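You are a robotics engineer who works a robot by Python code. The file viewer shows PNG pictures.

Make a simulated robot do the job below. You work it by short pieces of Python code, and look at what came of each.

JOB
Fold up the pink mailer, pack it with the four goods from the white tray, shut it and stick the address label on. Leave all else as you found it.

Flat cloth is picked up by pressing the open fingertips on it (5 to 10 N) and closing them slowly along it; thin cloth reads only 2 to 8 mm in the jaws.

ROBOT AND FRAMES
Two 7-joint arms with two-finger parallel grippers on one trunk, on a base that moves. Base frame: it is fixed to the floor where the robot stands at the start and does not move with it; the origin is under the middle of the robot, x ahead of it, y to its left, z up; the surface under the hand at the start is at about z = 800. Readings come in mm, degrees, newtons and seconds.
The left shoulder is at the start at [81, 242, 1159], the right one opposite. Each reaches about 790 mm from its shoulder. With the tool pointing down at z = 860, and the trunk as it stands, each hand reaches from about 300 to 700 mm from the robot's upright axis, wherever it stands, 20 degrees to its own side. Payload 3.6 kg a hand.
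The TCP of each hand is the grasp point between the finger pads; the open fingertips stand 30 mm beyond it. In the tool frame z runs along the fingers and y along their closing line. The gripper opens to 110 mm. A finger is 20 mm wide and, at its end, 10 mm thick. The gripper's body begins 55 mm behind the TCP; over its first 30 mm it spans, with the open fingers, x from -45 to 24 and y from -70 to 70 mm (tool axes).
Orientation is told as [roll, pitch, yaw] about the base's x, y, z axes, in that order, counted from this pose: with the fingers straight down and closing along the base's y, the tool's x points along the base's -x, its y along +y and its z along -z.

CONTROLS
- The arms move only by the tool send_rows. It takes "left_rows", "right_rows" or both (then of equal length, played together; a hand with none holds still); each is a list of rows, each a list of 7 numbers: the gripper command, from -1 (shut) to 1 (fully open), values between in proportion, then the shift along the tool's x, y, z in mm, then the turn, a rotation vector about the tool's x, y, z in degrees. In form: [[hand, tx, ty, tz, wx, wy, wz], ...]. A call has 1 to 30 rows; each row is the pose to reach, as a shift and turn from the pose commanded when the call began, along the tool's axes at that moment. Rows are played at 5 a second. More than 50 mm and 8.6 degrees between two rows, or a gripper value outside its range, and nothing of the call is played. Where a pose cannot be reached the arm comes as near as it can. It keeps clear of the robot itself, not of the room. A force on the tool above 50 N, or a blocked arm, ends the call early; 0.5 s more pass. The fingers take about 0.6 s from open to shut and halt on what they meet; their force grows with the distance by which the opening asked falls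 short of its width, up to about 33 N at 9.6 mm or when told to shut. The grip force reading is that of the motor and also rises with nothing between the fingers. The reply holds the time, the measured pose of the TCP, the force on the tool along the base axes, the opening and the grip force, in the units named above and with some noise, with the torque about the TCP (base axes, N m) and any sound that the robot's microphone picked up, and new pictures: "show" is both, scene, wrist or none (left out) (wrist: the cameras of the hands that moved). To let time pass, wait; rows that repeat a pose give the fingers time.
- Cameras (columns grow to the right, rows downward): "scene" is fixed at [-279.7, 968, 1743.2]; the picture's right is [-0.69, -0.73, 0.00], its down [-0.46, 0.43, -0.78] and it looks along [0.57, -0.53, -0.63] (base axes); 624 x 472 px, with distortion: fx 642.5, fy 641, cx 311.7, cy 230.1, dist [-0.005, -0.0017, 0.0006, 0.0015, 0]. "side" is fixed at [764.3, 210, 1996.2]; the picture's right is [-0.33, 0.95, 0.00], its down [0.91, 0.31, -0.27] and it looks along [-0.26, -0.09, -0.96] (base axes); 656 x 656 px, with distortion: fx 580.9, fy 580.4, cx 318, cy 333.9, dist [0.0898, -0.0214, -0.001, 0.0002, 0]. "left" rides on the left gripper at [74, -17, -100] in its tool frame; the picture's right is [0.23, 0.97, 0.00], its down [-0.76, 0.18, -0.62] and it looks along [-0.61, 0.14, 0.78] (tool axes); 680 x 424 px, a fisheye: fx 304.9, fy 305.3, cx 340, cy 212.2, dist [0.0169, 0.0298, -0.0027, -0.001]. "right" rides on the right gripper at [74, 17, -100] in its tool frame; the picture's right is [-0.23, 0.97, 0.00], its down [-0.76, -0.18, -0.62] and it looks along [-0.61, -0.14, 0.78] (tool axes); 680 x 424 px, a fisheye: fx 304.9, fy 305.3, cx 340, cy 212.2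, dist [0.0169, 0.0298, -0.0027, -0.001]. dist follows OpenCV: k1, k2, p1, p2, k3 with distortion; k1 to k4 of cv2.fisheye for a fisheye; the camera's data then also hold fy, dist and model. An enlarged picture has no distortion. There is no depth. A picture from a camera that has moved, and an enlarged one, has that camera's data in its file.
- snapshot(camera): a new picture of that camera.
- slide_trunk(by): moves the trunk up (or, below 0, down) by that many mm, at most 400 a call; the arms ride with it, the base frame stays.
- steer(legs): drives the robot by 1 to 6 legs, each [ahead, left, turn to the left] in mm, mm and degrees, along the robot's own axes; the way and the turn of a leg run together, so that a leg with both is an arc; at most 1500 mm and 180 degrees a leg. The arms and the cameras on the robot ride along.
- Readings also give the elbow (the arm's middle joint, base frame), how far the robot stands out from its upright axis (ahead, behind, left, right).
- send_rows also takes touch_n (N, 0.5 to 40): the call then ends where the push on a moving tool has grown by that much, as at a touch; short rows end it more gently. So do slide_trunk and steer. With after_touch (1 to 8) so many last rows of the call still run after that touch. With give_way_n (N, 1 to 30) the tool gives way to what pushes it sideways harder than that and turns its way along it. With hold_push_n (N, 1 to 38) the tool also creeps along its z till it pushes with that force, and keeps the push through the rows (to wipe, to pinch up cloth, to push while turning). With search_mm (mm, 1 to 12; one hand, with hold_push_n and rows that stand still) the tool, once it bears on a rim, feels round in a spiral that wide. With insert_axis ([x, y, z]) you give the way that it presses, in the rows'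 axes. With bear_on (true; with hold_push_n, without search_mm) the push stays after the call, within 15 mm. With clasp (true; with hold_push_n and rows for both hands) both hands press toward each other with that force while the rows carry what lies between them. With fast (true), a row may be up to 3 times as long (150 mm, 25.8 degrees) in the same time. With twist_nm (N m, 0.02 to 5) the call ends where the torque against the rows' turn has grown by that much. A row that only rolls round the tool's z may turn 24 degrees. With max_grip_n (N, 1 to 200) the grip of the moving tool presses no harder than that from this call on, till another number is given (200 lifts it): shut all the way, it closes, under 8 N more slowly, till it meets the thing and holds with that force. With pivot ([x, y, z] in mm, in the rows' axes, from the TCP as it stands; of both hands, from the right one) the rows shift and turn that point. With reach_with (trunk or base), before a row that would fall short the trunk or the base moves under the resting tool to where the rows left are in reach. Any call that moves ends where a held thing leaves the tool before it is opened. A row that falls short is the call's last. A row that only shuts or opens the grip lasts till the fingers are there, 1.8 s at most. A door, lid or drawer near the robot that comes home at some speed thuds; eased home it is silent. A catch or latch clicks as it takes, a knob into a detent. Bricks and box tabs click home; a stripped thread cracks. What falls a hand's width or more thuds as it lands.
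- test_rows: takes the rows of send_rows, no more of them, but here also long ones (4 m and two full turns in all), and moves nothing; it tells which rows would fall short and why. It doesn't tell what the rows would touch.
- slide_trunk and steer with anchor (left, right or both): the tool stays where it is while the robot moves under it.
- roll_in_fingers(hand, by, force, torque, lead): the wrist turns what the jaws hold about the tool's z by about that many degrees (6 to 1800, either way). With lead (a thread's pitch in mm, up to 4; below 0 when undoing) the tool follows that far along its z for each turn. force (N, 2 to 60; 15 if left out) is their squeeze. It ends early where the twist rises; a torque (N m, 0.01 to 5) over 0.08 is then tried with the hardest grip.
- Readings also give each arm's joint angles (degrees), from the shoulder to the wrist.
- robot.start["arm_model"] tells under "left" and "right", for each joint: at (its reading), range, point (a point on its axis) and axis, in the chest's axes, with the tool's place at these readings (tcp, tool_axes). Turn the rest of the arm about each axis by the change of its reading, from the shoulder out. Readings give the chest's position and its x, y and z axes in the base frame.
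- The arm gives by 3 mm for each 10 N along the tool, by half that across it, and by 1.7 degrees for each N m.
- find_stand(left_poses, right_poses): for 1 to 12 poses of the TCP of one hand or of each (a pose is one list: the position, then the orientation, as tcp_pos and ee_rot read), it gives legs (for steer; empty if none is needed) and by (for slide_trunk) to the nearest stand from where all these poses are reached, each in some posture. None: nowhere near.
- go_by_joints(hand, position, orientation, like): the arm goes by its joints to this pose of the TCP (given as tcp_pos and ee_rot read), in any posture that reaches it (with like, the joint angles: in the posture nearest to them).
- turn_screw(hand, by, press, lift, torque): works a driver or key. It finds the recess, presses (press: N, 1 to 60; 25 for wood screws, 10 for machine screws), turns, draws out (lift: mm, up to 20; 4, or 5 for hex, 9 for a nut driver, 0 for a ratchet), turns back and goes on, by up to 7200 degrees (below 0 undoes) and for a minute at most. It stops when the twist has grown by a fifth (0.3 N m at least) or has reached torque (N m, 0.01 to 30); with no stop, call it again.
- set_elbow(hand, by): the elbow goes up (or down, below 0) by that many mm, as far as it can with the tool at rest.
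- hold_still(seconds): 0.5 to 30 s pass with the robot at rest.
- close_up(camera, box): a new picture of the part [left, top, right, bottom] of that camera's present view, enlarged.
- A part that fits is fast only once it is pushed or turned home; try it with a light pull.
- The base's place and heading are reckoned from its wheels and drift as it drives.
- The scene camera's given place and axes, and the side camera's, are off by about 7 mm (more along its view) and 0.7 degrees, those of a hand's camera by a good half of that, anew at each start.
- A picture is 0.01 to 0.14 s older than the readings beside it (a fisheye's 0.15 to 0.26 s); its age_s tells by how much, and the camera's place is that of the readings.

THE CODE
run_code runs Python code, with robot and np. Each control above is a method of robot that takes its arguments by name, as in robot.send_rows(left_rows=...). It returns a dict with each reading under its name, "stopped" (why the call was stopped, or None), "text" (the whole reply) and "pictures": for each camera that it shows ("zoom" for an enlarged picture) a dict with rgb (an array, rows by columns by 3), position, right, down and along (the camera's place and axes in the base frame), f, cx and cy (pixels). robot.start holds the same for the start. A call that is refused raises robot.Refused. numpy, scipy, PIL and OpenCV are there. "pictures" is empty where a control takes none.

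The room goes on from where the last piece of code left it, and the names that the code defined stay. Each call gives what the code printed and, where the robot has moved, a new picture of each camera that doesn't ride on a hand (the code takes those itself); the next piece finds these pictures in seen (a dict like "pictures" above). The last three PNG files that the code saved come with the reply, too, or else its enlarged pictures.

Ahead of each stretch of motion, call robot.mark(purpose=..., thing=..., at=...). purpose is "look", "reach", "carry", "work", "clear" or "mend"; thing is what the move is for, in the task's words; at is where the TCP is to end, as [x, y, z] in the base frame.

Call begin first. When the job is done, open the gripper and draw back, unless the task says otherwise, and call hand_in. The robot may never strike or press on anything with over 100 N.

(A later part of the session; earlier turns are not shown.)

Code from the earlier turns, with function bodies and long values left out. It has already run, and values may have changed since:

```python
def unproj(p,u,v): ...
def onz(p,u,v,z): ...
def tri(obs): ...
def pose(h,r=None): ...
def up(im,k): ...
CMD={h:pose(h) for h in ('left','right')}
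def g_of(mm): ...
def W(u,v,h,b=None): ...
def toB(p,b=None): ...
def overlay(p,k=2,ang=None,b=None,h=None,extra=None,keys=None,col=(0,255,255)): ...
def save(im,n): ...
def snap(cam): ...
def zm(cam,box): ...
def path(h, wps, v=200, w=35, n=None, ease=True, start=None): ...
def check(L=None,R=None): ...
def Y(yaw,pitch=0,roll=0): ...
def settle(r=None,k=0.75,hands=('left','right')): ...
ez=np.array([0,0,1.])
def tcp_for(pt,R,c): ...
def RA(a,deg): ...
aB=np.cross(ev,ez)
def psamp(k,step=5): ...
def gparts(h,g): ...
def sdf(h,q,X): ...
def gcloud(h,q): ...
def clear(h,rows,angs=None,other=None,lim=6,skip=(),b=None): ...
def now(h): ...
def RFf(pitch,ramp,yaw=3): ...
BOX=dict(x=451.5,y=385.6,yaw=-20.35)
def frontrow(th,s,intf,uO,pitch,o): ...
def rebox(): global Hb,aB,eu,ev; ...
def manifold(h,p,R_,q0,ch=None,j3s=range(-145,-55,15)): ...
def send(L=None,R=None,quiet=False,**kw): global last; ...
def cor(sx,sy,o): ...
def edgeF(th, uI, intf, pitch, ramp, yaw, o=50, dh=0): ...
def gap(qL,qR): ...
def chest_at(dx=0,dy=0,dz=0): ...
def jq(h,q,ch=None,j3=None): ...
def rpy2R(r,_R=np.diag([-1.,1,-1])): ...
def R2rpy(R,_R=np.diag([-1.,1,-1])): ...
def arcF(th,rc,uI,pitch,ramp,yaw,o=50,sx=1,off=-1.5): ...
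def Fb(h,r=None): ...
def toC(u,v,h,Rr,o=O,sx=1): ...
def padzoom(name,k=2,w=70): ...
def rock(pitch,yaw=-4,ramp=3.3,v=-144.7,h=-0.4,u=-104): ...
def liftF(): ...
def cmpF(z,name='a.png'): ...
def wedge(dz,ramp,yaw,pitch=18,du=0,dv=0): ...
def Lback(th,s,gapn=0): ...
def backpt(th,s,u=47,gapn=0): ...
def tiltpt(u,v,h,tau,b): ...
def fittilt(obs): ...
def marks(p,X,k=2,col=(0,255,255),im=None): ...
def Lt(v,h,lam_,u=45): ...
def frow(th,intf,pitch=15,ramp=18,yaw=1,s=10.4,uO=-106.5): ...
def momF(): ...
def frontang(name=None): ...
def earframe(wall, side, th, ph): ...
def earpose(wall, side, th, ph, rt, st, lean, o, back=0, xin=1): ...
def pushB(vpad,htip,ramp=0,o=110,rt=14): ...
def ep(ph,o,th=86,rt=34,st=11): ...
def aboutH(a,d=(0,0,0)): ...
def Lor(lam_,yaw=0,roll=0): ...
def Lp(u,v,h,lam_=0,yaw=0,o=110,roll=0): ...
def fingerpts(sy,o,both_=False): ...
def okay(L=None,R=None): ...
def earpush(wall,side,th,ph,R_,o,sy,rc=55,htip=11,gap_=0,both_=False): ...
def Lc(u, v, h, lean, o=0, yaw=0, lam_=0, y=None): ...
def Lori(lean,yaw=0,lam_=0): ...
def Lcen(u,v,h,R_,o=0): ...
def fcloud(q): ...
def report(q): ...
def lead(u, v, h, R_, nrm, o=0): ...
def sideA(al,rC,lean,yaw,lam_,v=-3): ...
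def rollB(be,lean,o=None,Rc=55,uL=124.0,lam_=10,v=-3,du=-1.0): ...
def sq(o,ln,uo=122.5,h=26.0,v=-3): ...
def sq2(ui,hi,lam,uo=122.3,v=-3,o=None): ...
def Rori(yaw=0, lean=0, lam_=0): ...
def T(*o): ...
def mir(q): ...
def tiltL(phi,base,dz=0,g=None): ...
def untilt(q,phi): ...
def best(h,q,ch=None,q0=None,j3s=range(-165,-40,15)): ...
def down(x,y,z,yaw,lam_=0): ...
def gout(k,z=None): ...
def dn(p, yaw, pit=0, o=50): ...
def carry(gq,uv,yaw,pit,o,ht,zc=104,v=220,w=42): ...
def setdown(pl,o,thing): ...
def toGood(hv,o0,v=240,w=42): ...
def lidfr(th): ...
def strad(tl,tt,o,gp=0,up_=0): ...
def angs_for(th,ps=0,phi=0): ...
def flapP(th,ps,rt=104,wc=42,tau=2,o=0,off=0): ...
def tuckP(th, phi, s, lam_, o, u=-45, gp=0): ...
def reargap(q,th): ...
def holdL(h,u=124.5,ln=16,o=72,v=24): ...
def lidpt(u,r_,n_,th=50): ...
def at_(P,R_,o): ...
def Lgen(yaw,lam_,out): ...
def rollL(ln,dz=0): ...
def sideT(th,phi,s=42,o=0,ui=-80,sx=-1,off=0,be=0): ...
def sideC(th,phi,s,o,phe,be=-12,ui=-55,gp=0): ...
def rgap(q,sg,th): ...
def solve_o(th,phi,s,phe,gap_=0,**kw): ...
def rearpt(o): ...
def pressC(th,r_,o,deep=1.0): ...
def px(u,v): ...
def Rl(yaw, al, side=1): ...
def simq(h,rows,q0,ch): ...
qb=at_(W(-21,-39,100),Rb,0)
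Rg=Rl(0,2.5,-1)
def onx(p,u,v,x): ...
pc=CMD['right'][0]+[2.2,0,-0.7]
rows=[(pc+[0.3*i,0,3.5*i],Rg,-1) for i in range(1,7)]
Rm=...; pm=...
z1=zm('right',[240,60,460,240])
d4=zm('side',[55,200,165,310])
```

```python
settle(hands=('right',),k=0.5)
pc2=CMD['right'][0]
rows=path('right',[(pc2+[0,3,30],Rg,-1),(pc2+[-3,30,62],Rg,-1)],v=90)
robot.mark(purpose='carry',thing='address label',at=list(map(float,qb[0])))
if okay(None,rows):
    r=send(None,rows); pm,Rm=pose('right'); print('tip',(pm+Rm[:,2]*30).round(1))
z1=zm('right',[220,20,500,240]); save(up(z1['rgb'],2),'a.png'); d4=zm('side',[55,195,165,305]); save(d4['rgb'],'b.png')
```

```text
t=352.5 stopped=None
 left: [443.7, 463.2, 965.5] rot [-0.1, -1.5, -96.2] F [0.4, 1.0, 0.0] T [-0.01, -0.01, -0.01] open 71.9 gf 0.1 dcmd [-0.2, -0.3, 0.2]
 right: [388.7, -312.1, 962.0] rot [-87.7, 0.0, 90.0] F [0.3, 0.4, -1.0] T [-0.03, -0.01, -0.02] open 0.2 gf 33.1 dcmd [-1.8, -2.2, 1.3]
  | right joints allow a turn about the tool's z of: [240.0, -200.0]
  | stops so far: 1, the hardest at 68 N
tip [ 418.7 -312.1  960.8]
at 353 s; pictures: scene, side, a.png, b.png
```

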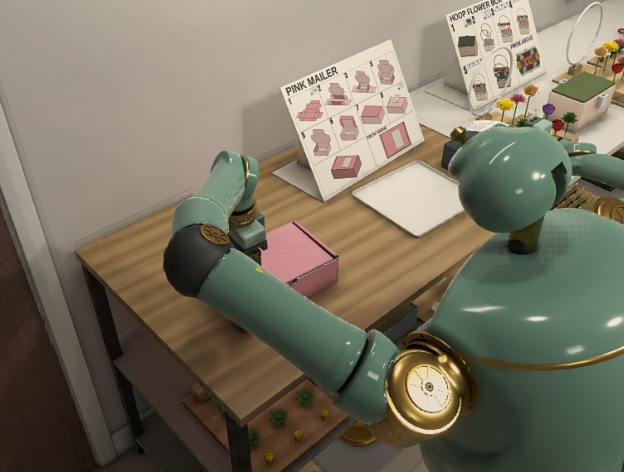

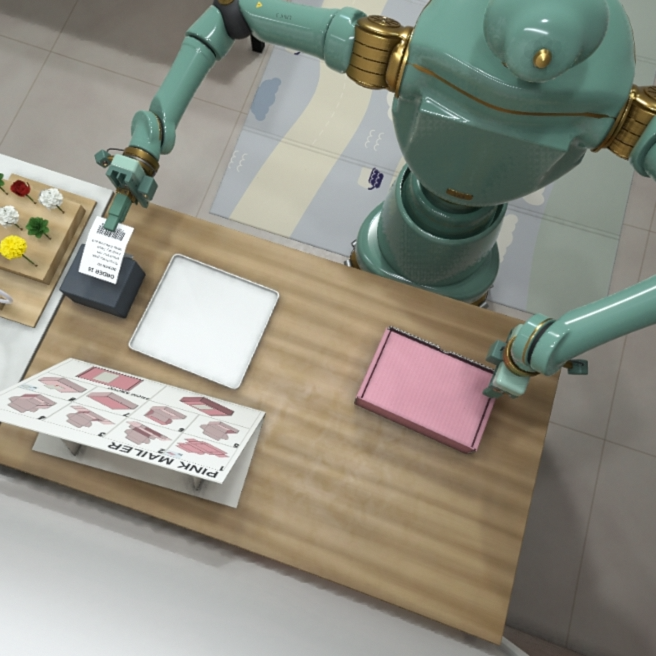

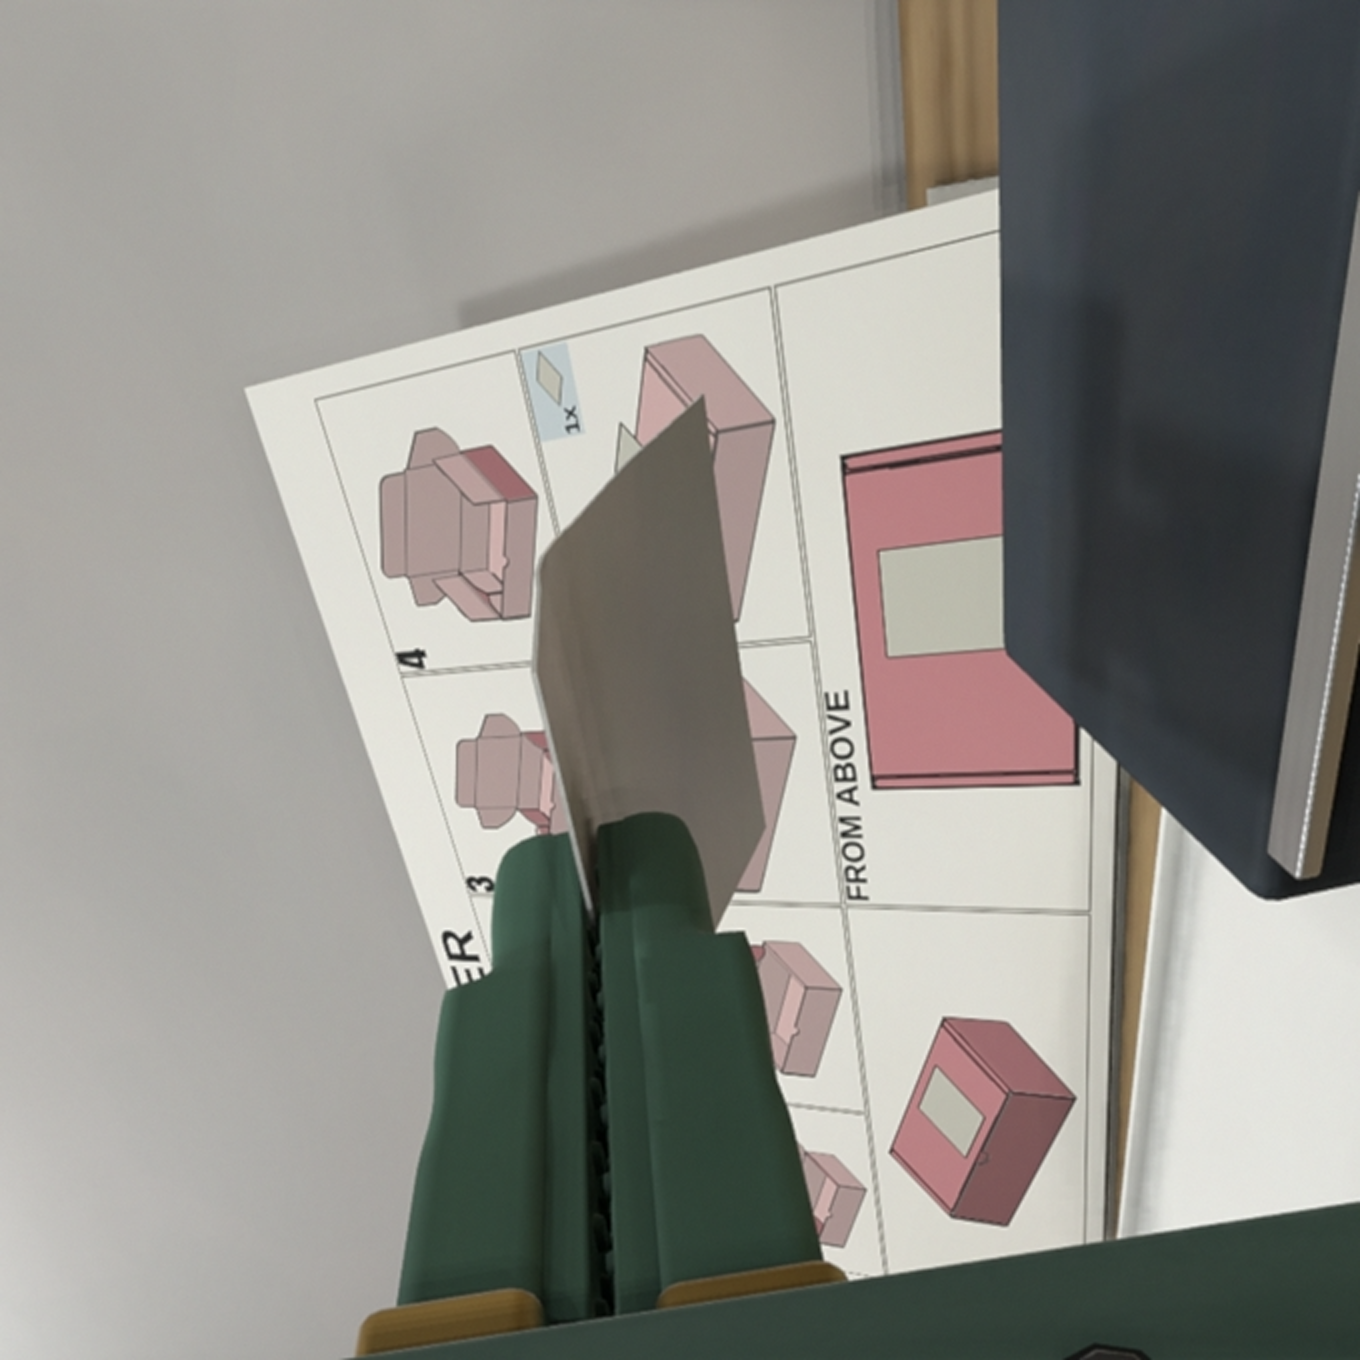

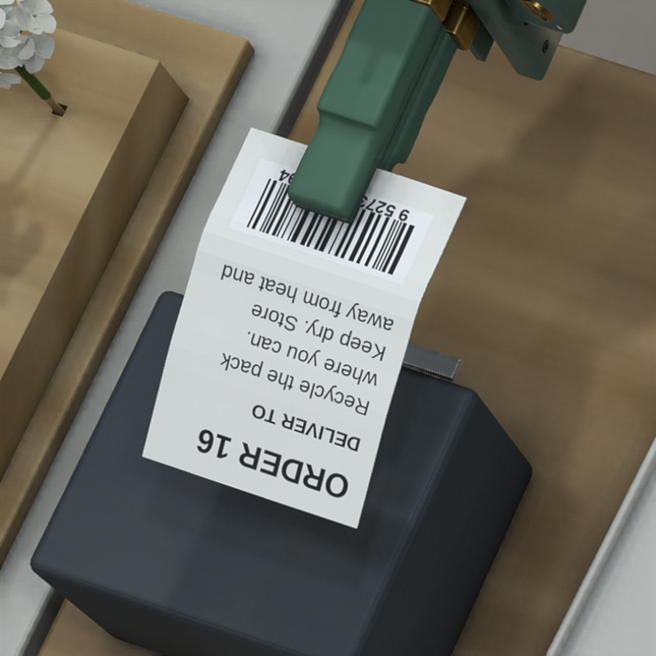

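```python
pm,Rm=pose('right'); LT={}
for nm,hc,sc in (('nearR',(533,665),(251,128)),('farR',(704,397),(143,457)),('farL',(764,826),(358,528)),('bendR',(541,562),(204,232))):
    X,e=tri([(z1,*px(*hc)),(d4,*sc)]); LT[nm]=(X-pm)@Rm; print(nm,X.round(1),np.round(e,1),'tool',LT[nm].round(1))
print('nearL',((onz(d4,467,197,pm[2]-0.5)-pm)@Rm).round(1),'nearR',((onz(d4,251,128,pm[2]-0.5)-pm)@Rm).round(1))
bx=zm('side',[335,305,525,475]); save(overlay(bx,2,ang=angs_for(-1.3,90,90),keys=['lid','front','spL','spR']),'a.png')
```

```text
nearR [ 397.4 -345.8  960.8] [0.3 0.3] tool [33.7  0.9  8.7]
farR [ 505.5 -345.7  931.8] [0.1 0.1] tool [ 33.6  25.5 118. ]
farL [ 506.  -270.6  932. ] [0.6 0.6] tool [-41.5  25.3 118.5]
bendR [ 435.4 -345.   959.7] [0.1 0.1] tool [32.9  0.5 46.8]
nearL [-42.7   0.1   9.1] nearR [33.   0.1  8.9]
at 353 s; pictures: a.png
```

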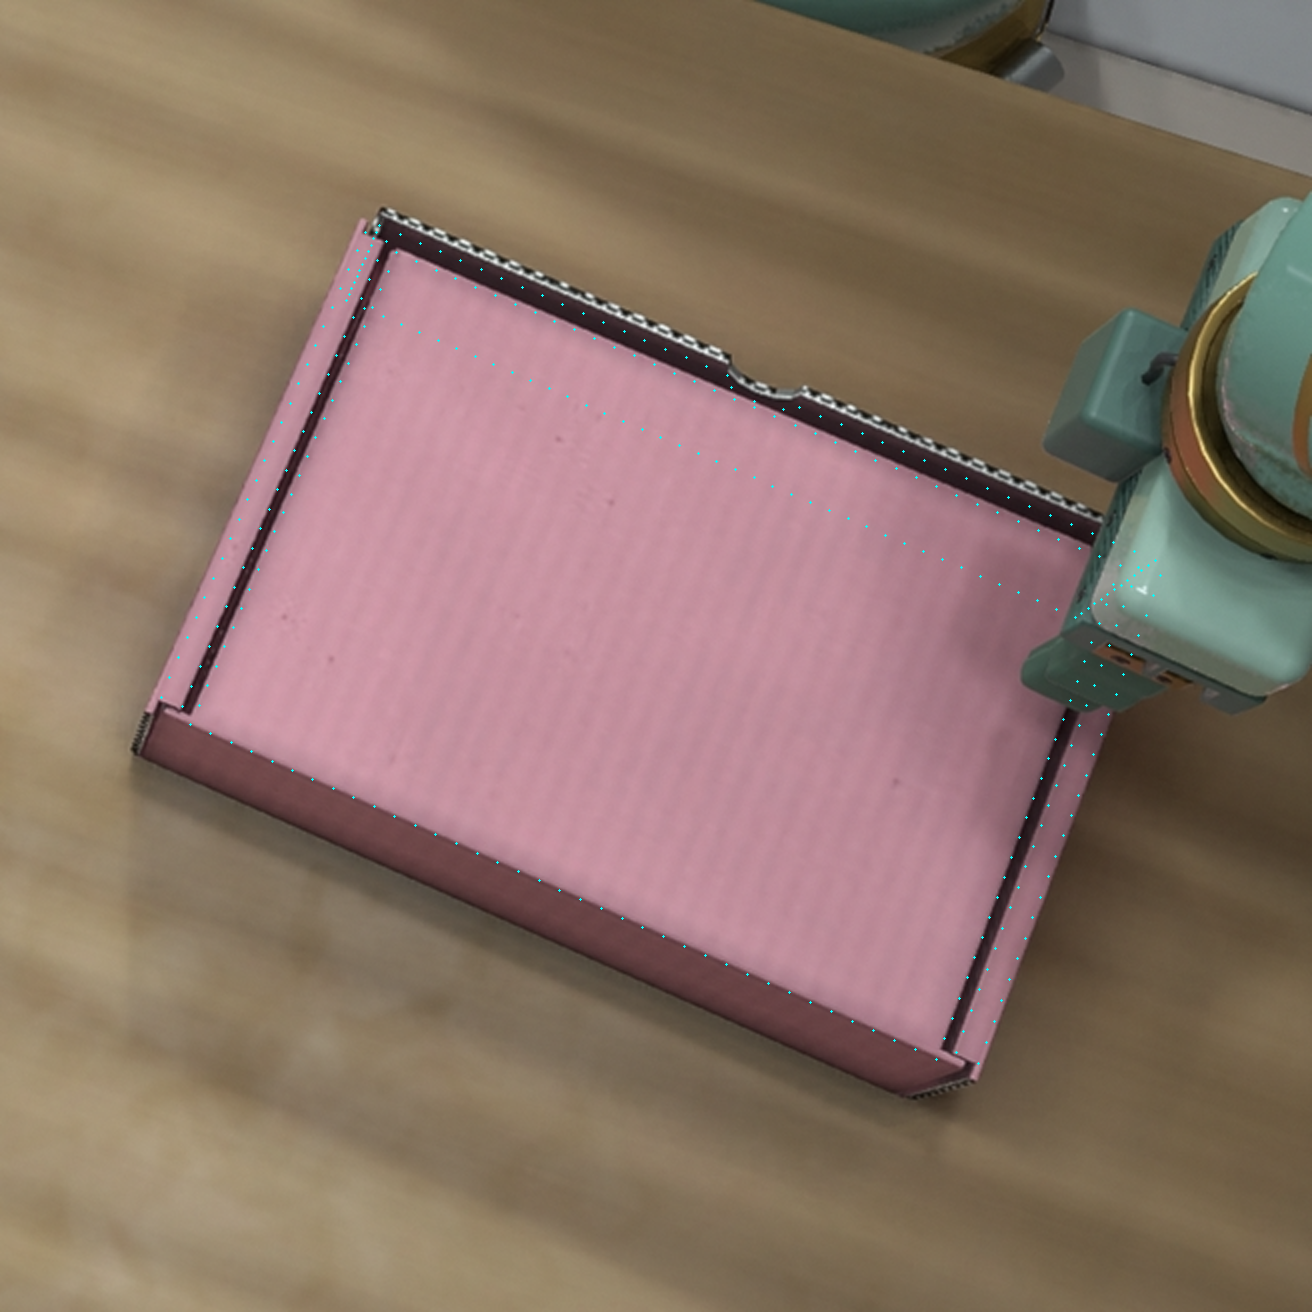

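```python
settle()
for nm,uv,hh in (('RF',(361,220),76),('RB',(146,712),76),('LB',(980,1078),76),('lidRF',(396,249),72)):
    print(nm,toB(onz(bx,*px(*uv),800+hh)).round(1))
HT=np.array([-1.5,0,48.]); UL=-21; VF=55.5
def hl(v): return 78-(77-v)*4/150
def layR(beta,al,dz=0,g=-1,off=np.zeros(3)):
    # far edge on the lid at VF; beta: slope of the long part; al: the tool's pitch
    R_=Rl(BOX['yaw'],al,-1); b_=np.radians(beta)
    P=W(UL,VF-76*np.cos(b_),hl(VF)+76*np.sin(b_)+dz)+off
    return (P-R_@HT,R_,g)
qh=layR(30,10,14); print(qh[0].round(1))
p0=CMD['right'][0]
rR=path('right',[([400,-150,975],Rg,-1),([412,40,975],Rl(-2,5,-1),-1),([qh[0][0]-3,qh[0][1]-70,qh[0][2]+22],Rl(-5,9,-1),-1),qh],v=230)
lay=[layR(b_,a_) for b_,a_ in ((30,10),(24,16),(18,22),(12,28),(6,34),(0,40),(-1.5,41))]
wd=[(lay[-1][0]-lay[-1][1][:,2]*45,lay[-1][1],-0.9)]
print(len(rR),check(None,rR+lay+wd))
def prL(u,v,dh,o=0,lam=10):
    R_=RA(aB,lam)@RA(ez,180)@Y(BOX['yaw']); return (tcp_for(W(u,v,hl(v)+dh),R_,(0,0,30)),R_,g_of(o))
qw=prL(95,25,75); print(qw[1].round(2))
rL=path('left',[qw],n=len(rR))
pr=path('left',[prL(UL+15,25,30),prL(UL,25,0),prL(UL,45,0),prL(UL,-45,0)],start=qw)
print(check(rL+pr,None))
print(best('left',prL(UL,25,0),j3s=range(-145,-60,15)))
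clear('left',[prL(UL,25,0)],angs=angs_for(-1,90,90),other=[lay[-1]],lim=-5)
clear('right',rR,angs=angs_for(-1,90,90),other=rL,lim=10)
clear('right',lay,angs=angs_for(-1.4,90,90),lim=10)
```

```text
RF [-122.9  -76.3   76. ]
RB [-122.5   79.4   76. ]
LB [122.3  77.4  76. ]
lidRF [-110.4  -73.7   72. ]
[433.7 346.5 937.8]
16 every row is in reach
[[ 0.98 -0.1   0.17]
 [-0.1  -0.99 -0.02]
 [ 0.17 -0.   -0.98]]
every row is in reach
(np.float64(28.74756981253625), array([ 102.,    6.,  -85.,   60., -134.,  104.,   15.]), array([ 267.,  558., 1085.]))
5 lid:tip+=7
6 lid:tip+=5
at 353 s; pictures: scene, side
```

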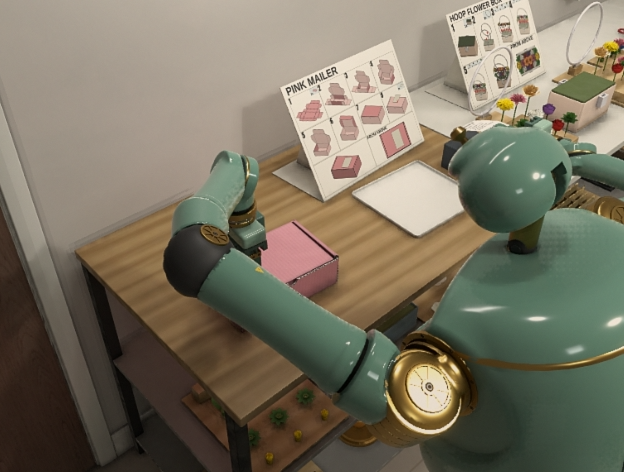

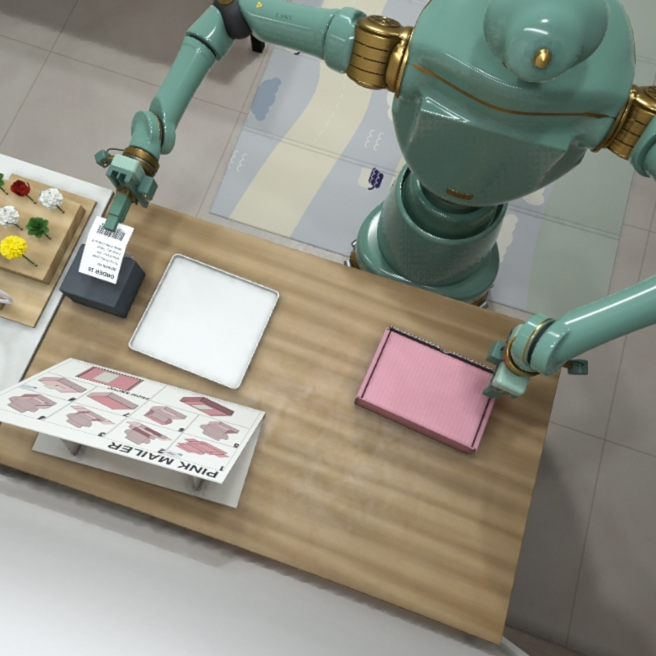

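```python
qh=layR(30,10,22)
rR=path('right',[([400,-150,978],Rg,-1),([412,40,982],Rl(-2,5,-1),-1),([qh[0][0]-3,qh[0][1]-70,qh[0][2]+20],Rl(-5,9,-1),-1),qh],v=220)
rL=path('left',[qw],n=len(rR))
robot.mark(purpose='carry',thing='address label',at=list(map(float,lay[-1][0])))
if okay(rL,rR):
    r=send(rL,rR); print(r['right_joint angles'],r['right_elbow'],r['left_joint angles'])
z1=zm('right',[220,20,500,240]); save(overlay(z1,2,ang=angs_for(-1.4,90,90),keys=['lid','spL','spR']),'a.png'); d4=zm('side',[345,305,515,475]); save(up(d4['rgb'],2),'b.png'); sc=zm('scene',[220,195,360,301]); save(up(sc['rgb'],2),'c.png')
```

```text
t=356.5 stopped=None
 left: [520.4, 455.9, 979.3] rot [0.0, 9.9, 173.9] F [0.1, 0.1, -0.7] T [0.01, -0.01, -0.01] open 0.2 gf 23.1 dcmd [-2.4, 0.4, -1.9]
 right: [435.1, 347.4, 947.5] rot [-79.9, -0.1, 83.9] F [0.7, 0.0, -0.5] T [0.01, 0.01, 0.02] open 0.0 gf 32.7 dcmd [1.4, 0.9, 1.7]
  | left joints allow a turn about the tool's z of: [180.0, -160.0]
  | right joints allow a turn about the tool's z of: [0.0, -260.0]
  | stops so far: 1, the hardest at 68 N
[36.9, -14.3, -48.3, 104.7, -27.8, -89.8, -18.6] [87.3, 169.7, 823.9] [130.0, 19.0, -119.4, 70.4, -91.7, 85.6, 13.1]
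at 357 s; pictures: scene, side, a.png, b.png, c.png
```

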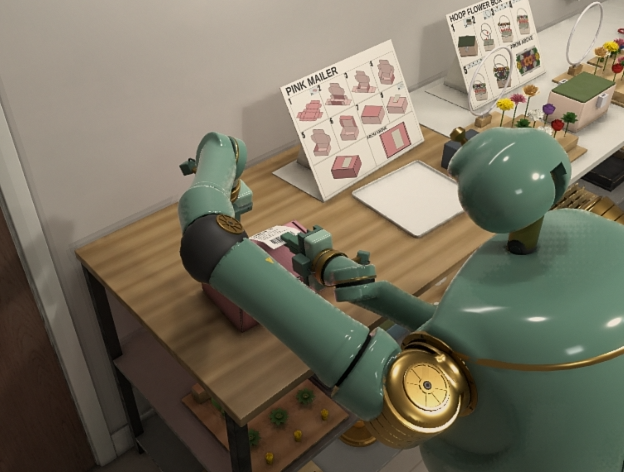

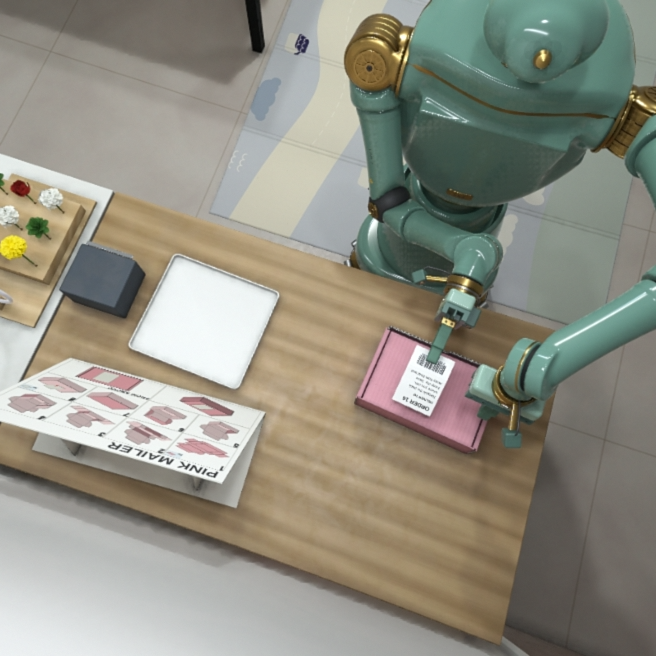

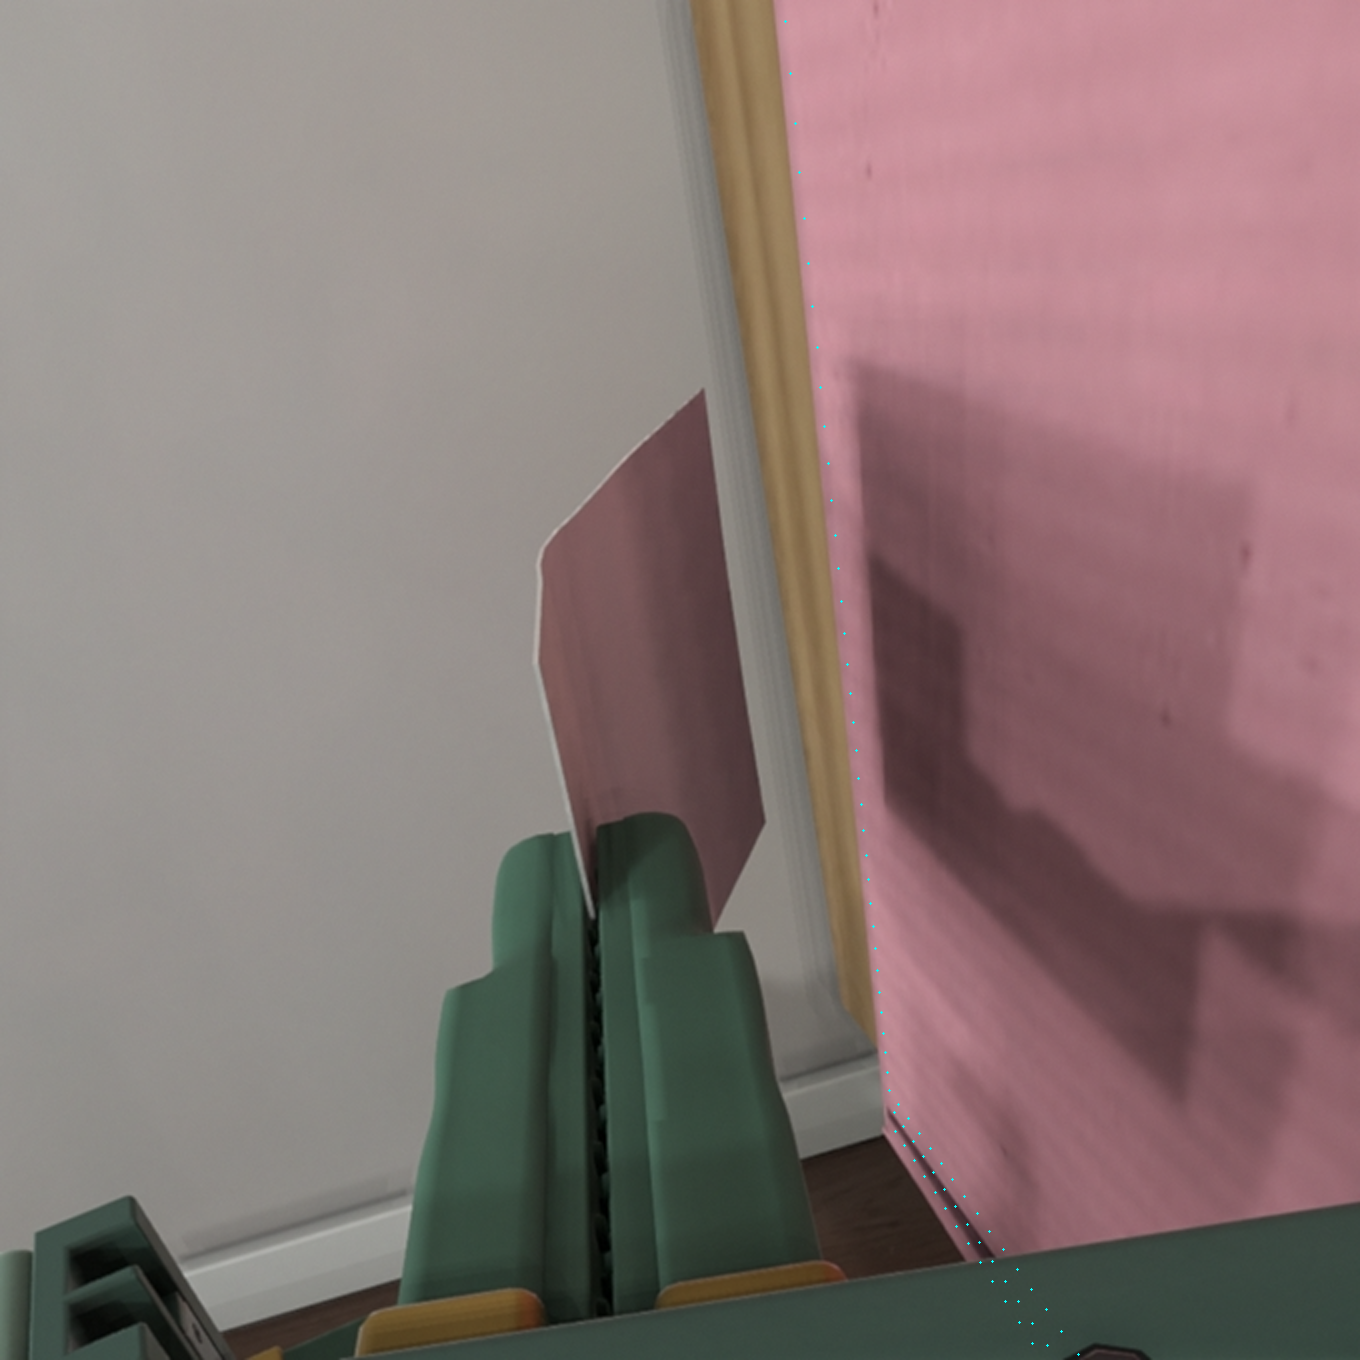

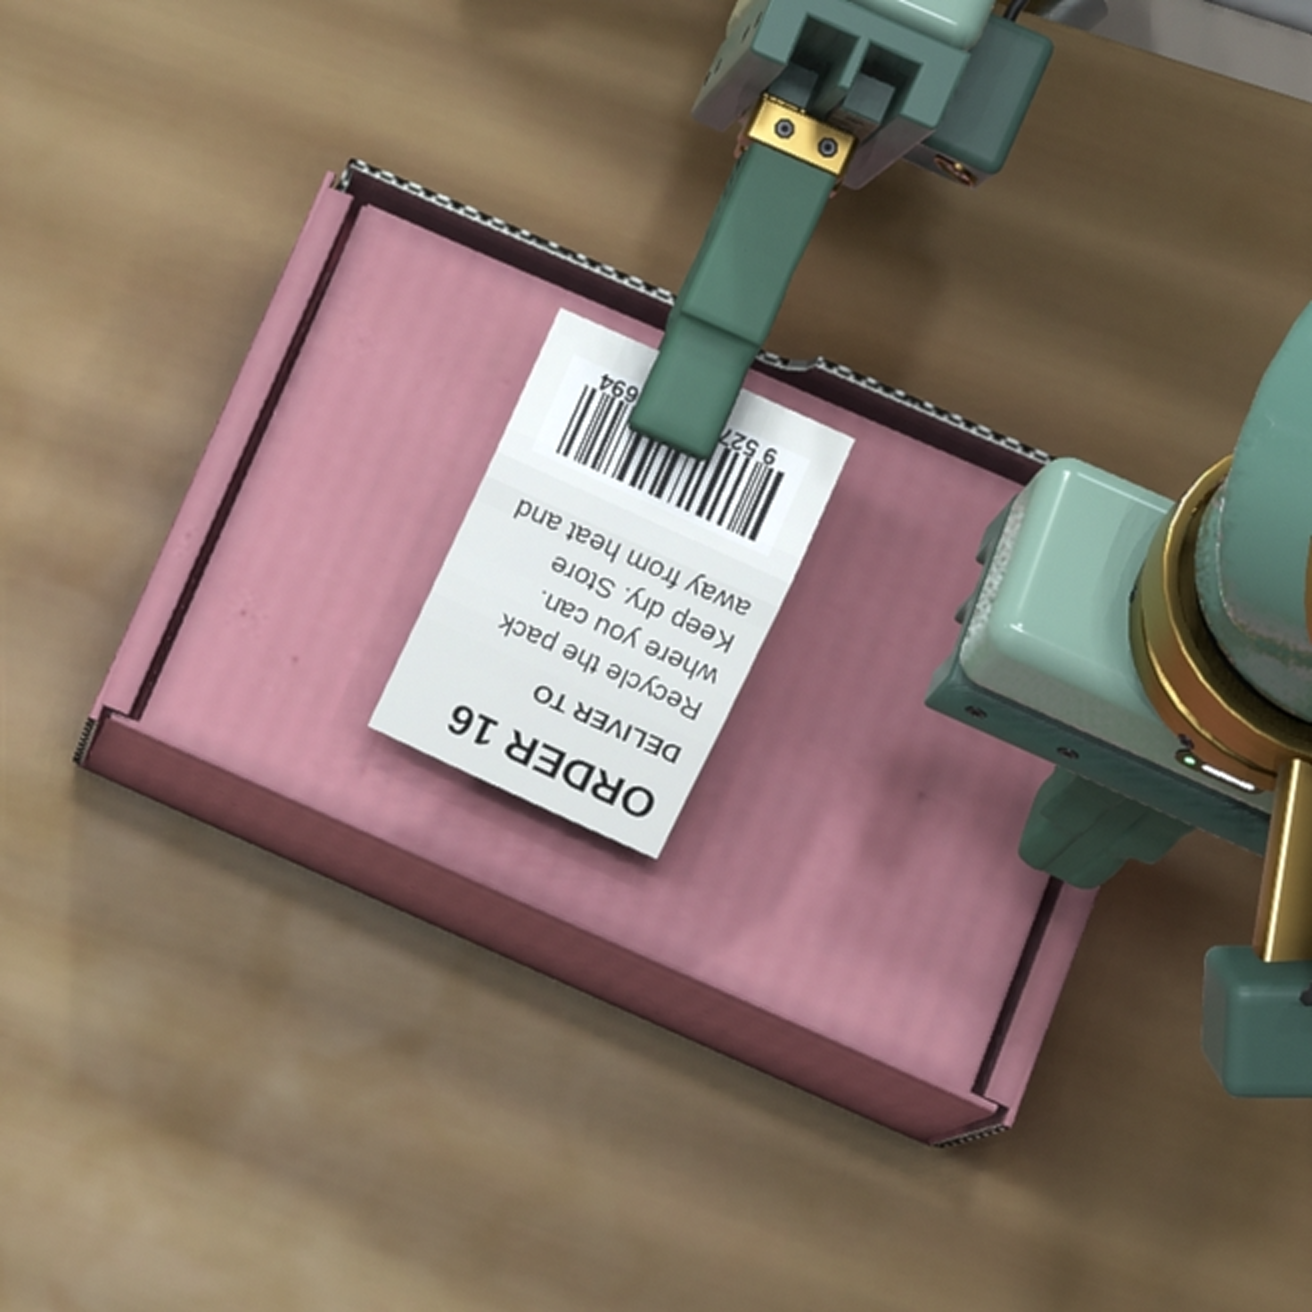

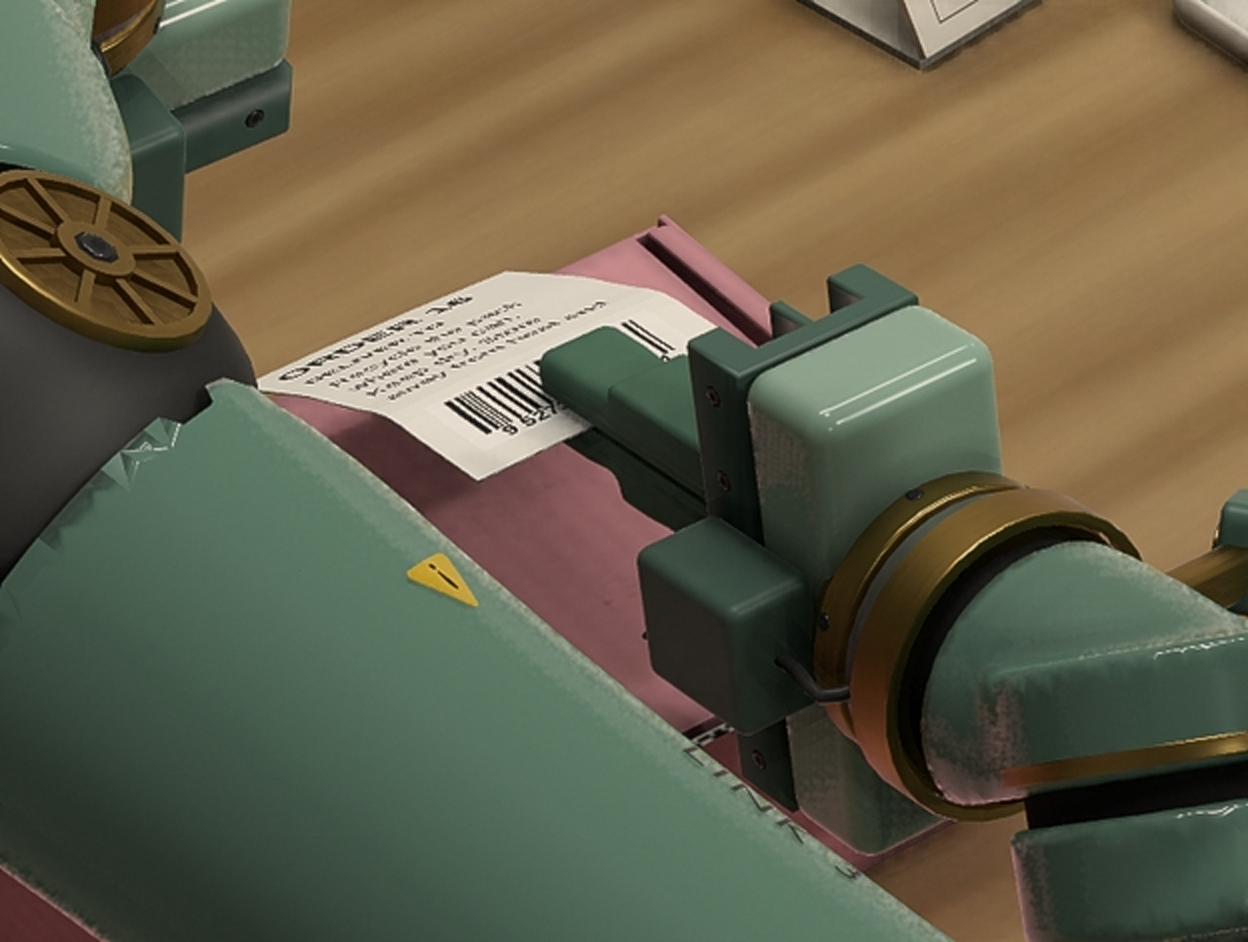

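```python
pm,Rm=pose('right')
for nm,obs in (('farR side+scene',[(d4,*px(369,724)),(sc,*px(505,271))]),('farR side+hand',[(d4,*px(369,724)),(z1,*px(704,388))]),('farL side+hand',[(d4,*px(657,858)),(z1,*px(765,821))]),('nearL side+scene',[(d4,*px(855,438)),(sc,*px(477,479))]),('nearR side+hand',[(d4,*px(561,308)),(z1,*px(535,660))]),('RB side+scene',[(d4,*px(92,713)),(sc,*px(664,215))]),('LB side+hand',[(d4,*px(1014,1126)),(z1,*px(882,1133))])):
    X,e=tri(obs); print(nm,toB(X).round(1),np.round(e,1),'tool',((X-pm)@Rm).round(1))
print('model hinge',toB(pm+Rm@HT).round(1))
```

```text
farR side+scene [-59.5  57.1 100.7] [0.3 0.3] tool [ 37.7  26.1 120. ]
farR side+hand [-58.5  56.7 100.1] [1.3 1.3] tool [ 36.7  26.7 119.7]
farL side+hand [ 17.   57.9 100.5] [0.9 0.9] tool [-38.8  26.3 120.5]
nearL side+scene [ 17.4 -45.6 143.9] [0.2 0.2] tool [-38.9   1.8  11. ]
nearR side+hand [-57.6 -46.9 143.4] [1. 1.] tool [36.   2.3 10.1]
RB side+scene [-122.1   78.2   75.8] [0.4 0.4] tool [100.2  46.7 145.3]
LB side+hand [122.8  77.7  77.6] [0.8 0.8] tool [-144.6   45.6  143.8]
model hinge [-20.2  -9.  139.1]
at 357 s; pictures: none, as the robot has not moved
```

```python
settle()
HT=np.array([-1.3,1.0,49.3]); VF=56.0
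lay=[layR(30,10,14),layR(30,10,6),layR(29.5,10.5,1.5)]+[layR(b_,a_) for b_,a_ in ((26,14),(21,19),(16,24),(11,29),(6,33.5),(2,36.5),(-0.5,38),(-1.2,38))]
robot.mark(purpose='carry',thing='address label',at=list(map(float,lay[-1][0])))
if okay(None,lay):
    r=send(None,lay); print(r['right_joint angles'],Fb('right'))
    pm,Rm=pose('right'); print('hinge',toB(pm+Rm@HT).round(1))
z1=zm('right',[220,20,500,240]); save(up(z1['rgb'],2),'a.png'); d4=zm('side',[345,305,515,475]); save(d4['rgb'],'b.png'); sc=zm('scene',[235,215,325,283]); save(up(sc['rgb'],2),'c.png')
```

```text
t=359.8 stopped=None
 left: [520.4, 455.9, 979.3] rot [0.0, 9.9, 173.9] F [-1.2, 1.0, 0.8] T [0.01, 0.01, 0.0] open 0.2 gf 23.3 dcmd [-0.6, 0.1, -0.5]
 right: [432.6, 346.7, 905.6] rot [-51.7, -0.3, 84.0] F [-0.8, -0.8, 0.5] T [-0.03, 0.03, 0.03] open 0.0 gf 32.6 dcmd [-0.5, -0.1, -1.4]
  | right joints allow a turn about the tool's z of: [60.0, -220.0]
  | stops so far: 1, the hardest at 68 N
[54.4, -8.7, -51.8, 101.5, 28.5, -130.2, 8.5] [-0.9 -0.7  0.5]
hinge [-21.1 -20.6  74.3]
at 360 s; pictures: scene, side, a.png, b.png, c.png
```

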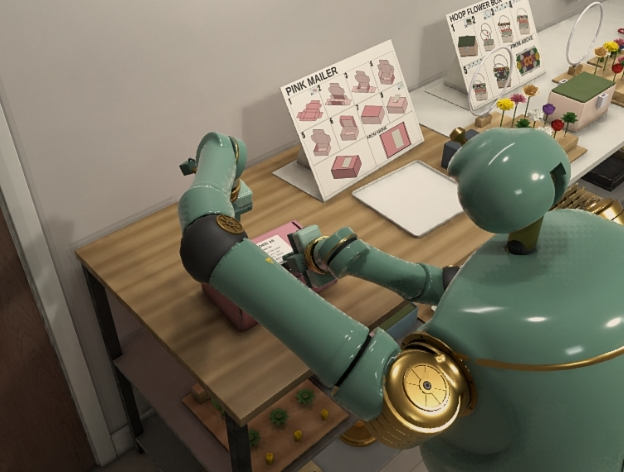

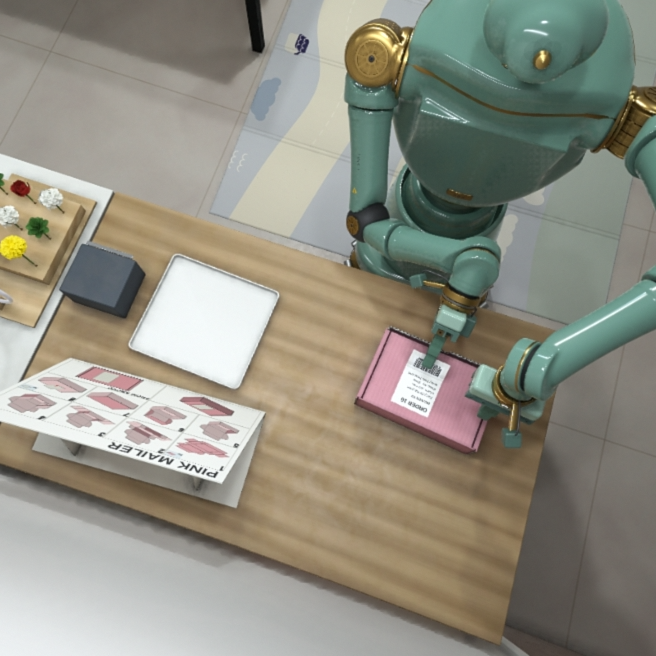

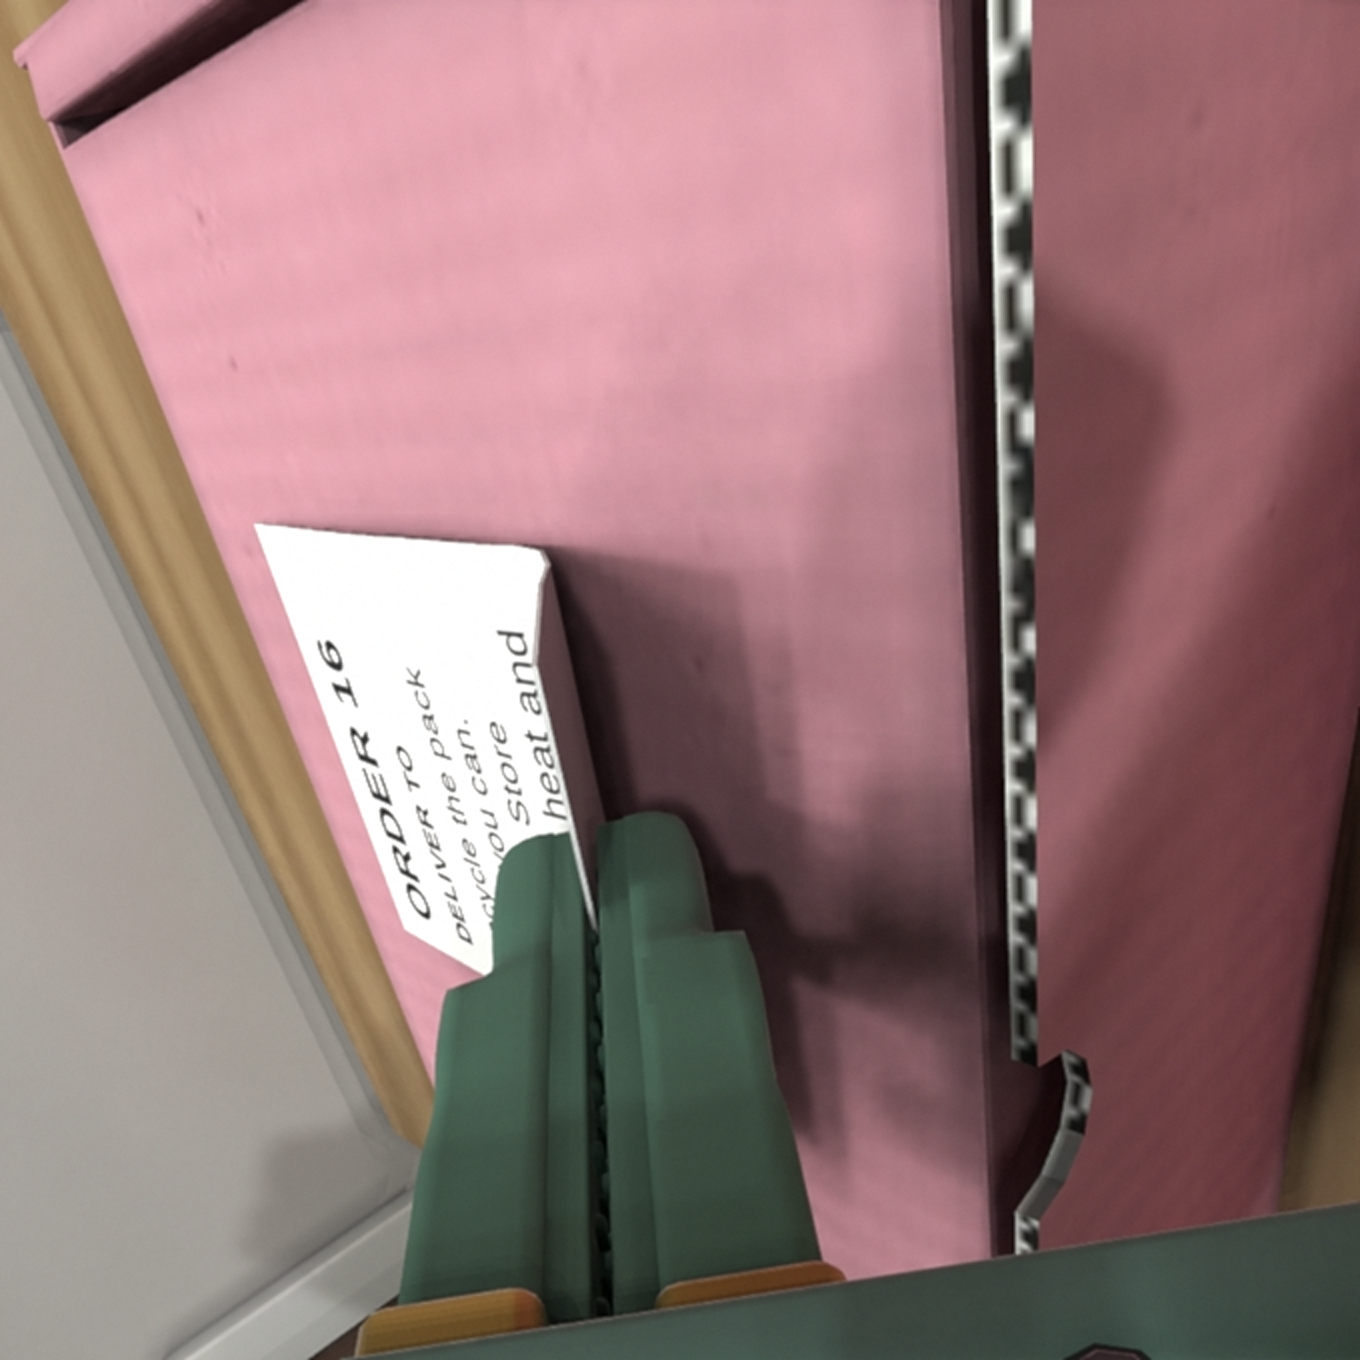

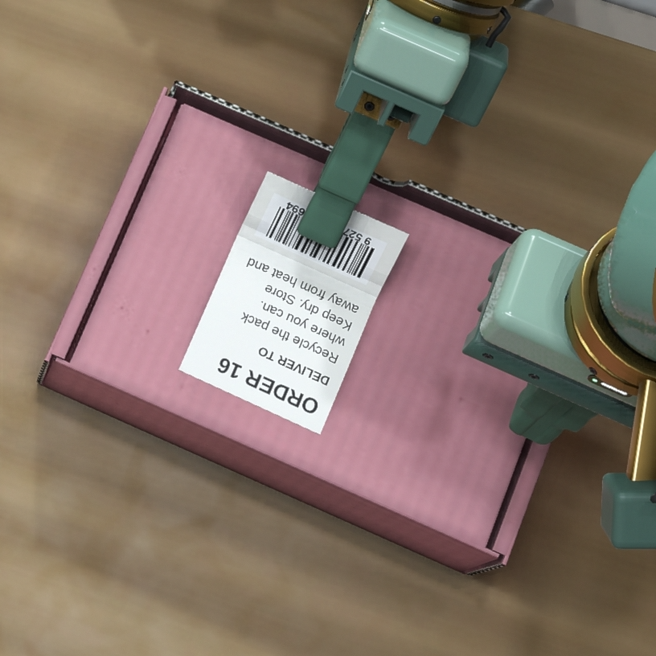

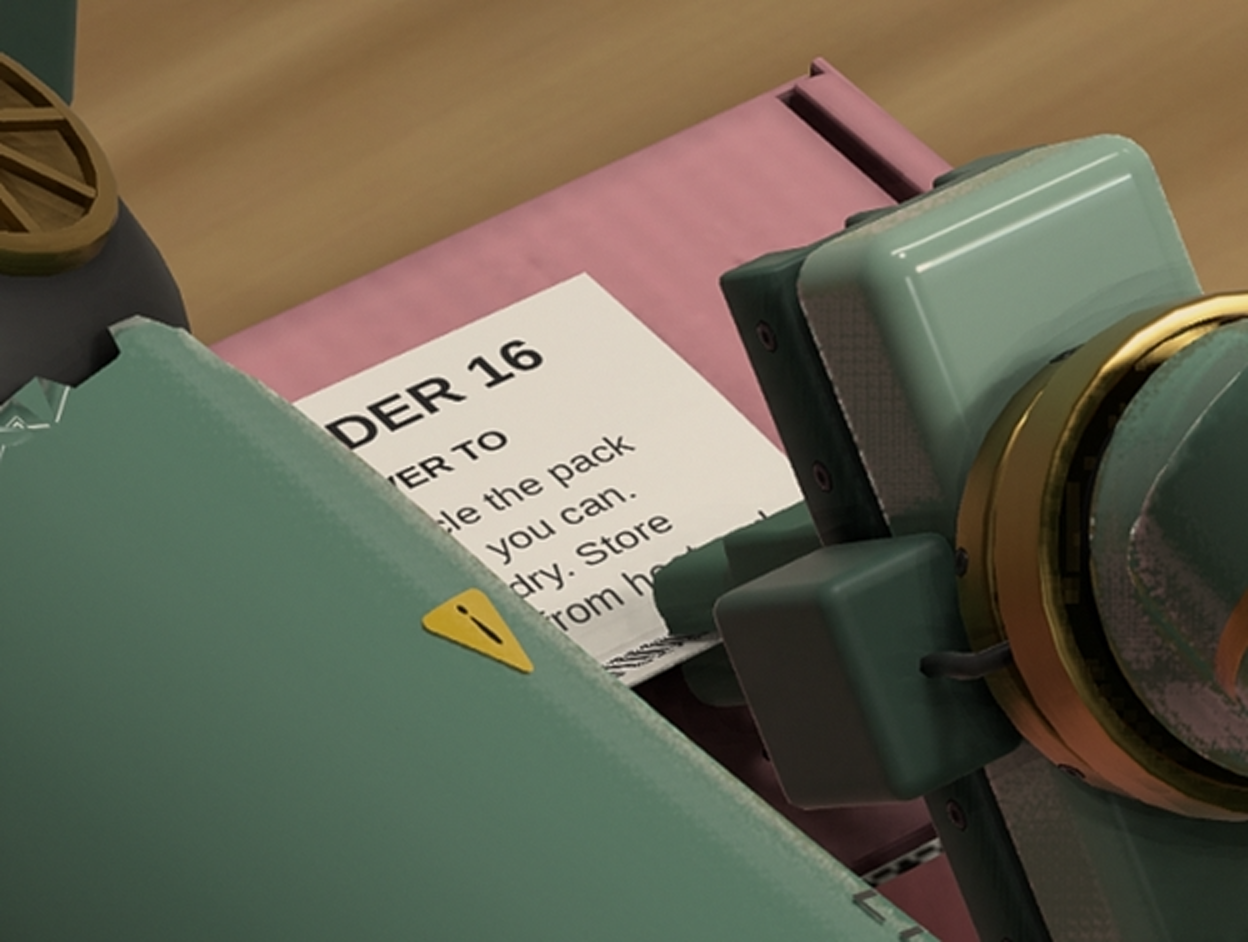

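```python
for uv in ((180,368),(321,433)): print(toB(onz(d4,*uv,876)).round(1))
settle(hands=('left',))
rL=path('left',[prL(UL+25,22,38),prL(UL,22,5)],v=170)
clear('left',rL,angs=angs_for(-1,90,90),other=[CMD['right']+(-1,)],lim=0)
robot.mark(purpose='work',thing='address label',at=list(map(float,prL(UL,22,0)[0])))
if okay(rL,None):
    r=send(rL,None,quiet=True)
    r=send([rL[-1]]*6,None,hold_push_n=8,bear_on=True); print(Fb('left'),Fb('right'))
    pm,Rm=pose('left'); print('tip',toB(pm+Rm[:,2]*30).round(1))
cl=snap('left'); save(up(cl['rgb'],2),'a.png'); z1=zm('right',[220,20,500,240]); save(z1['rgb'],'b.png')
```

```text
[-59.2  55.7  76. ]
[16.8 56.7 76. ]
t=363.1 stopped=None
 left: [510.4, 341.9, 907.5] rot [0.1, 9.8, 174.0] F [-3.0, 0.4, 7.3] T [0.01, 0.09, 0.02] open 0.2 gf 23.2 dcmd [-0.4, 0.0, 2.3]
 right: [434.4, 346.2, 905.4] rot [-51.8, -0.4, 83.7] F [1.2, -0.6, -1.5] T [-0.02, 0.04, -0.01] open 0.0 gf 32.9 dcmd [1.3, -0.6, -1.6]
  | left_mean force: [-1.29, 0.13, 5.62]
  | right_mean force: [0.58, -0.12, -0.96]
  | left joints allow a turn about the tool's z of: [190.0, -150.0]
  | stops so far: 1, the hardest at 68 N
[ 0.1 -3.   7.3] [-0.5  1.3 -1.5]
tip [-19.3  24.3  77.9]
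at 363 s; pictures: scene, side, a.png, b.png
```

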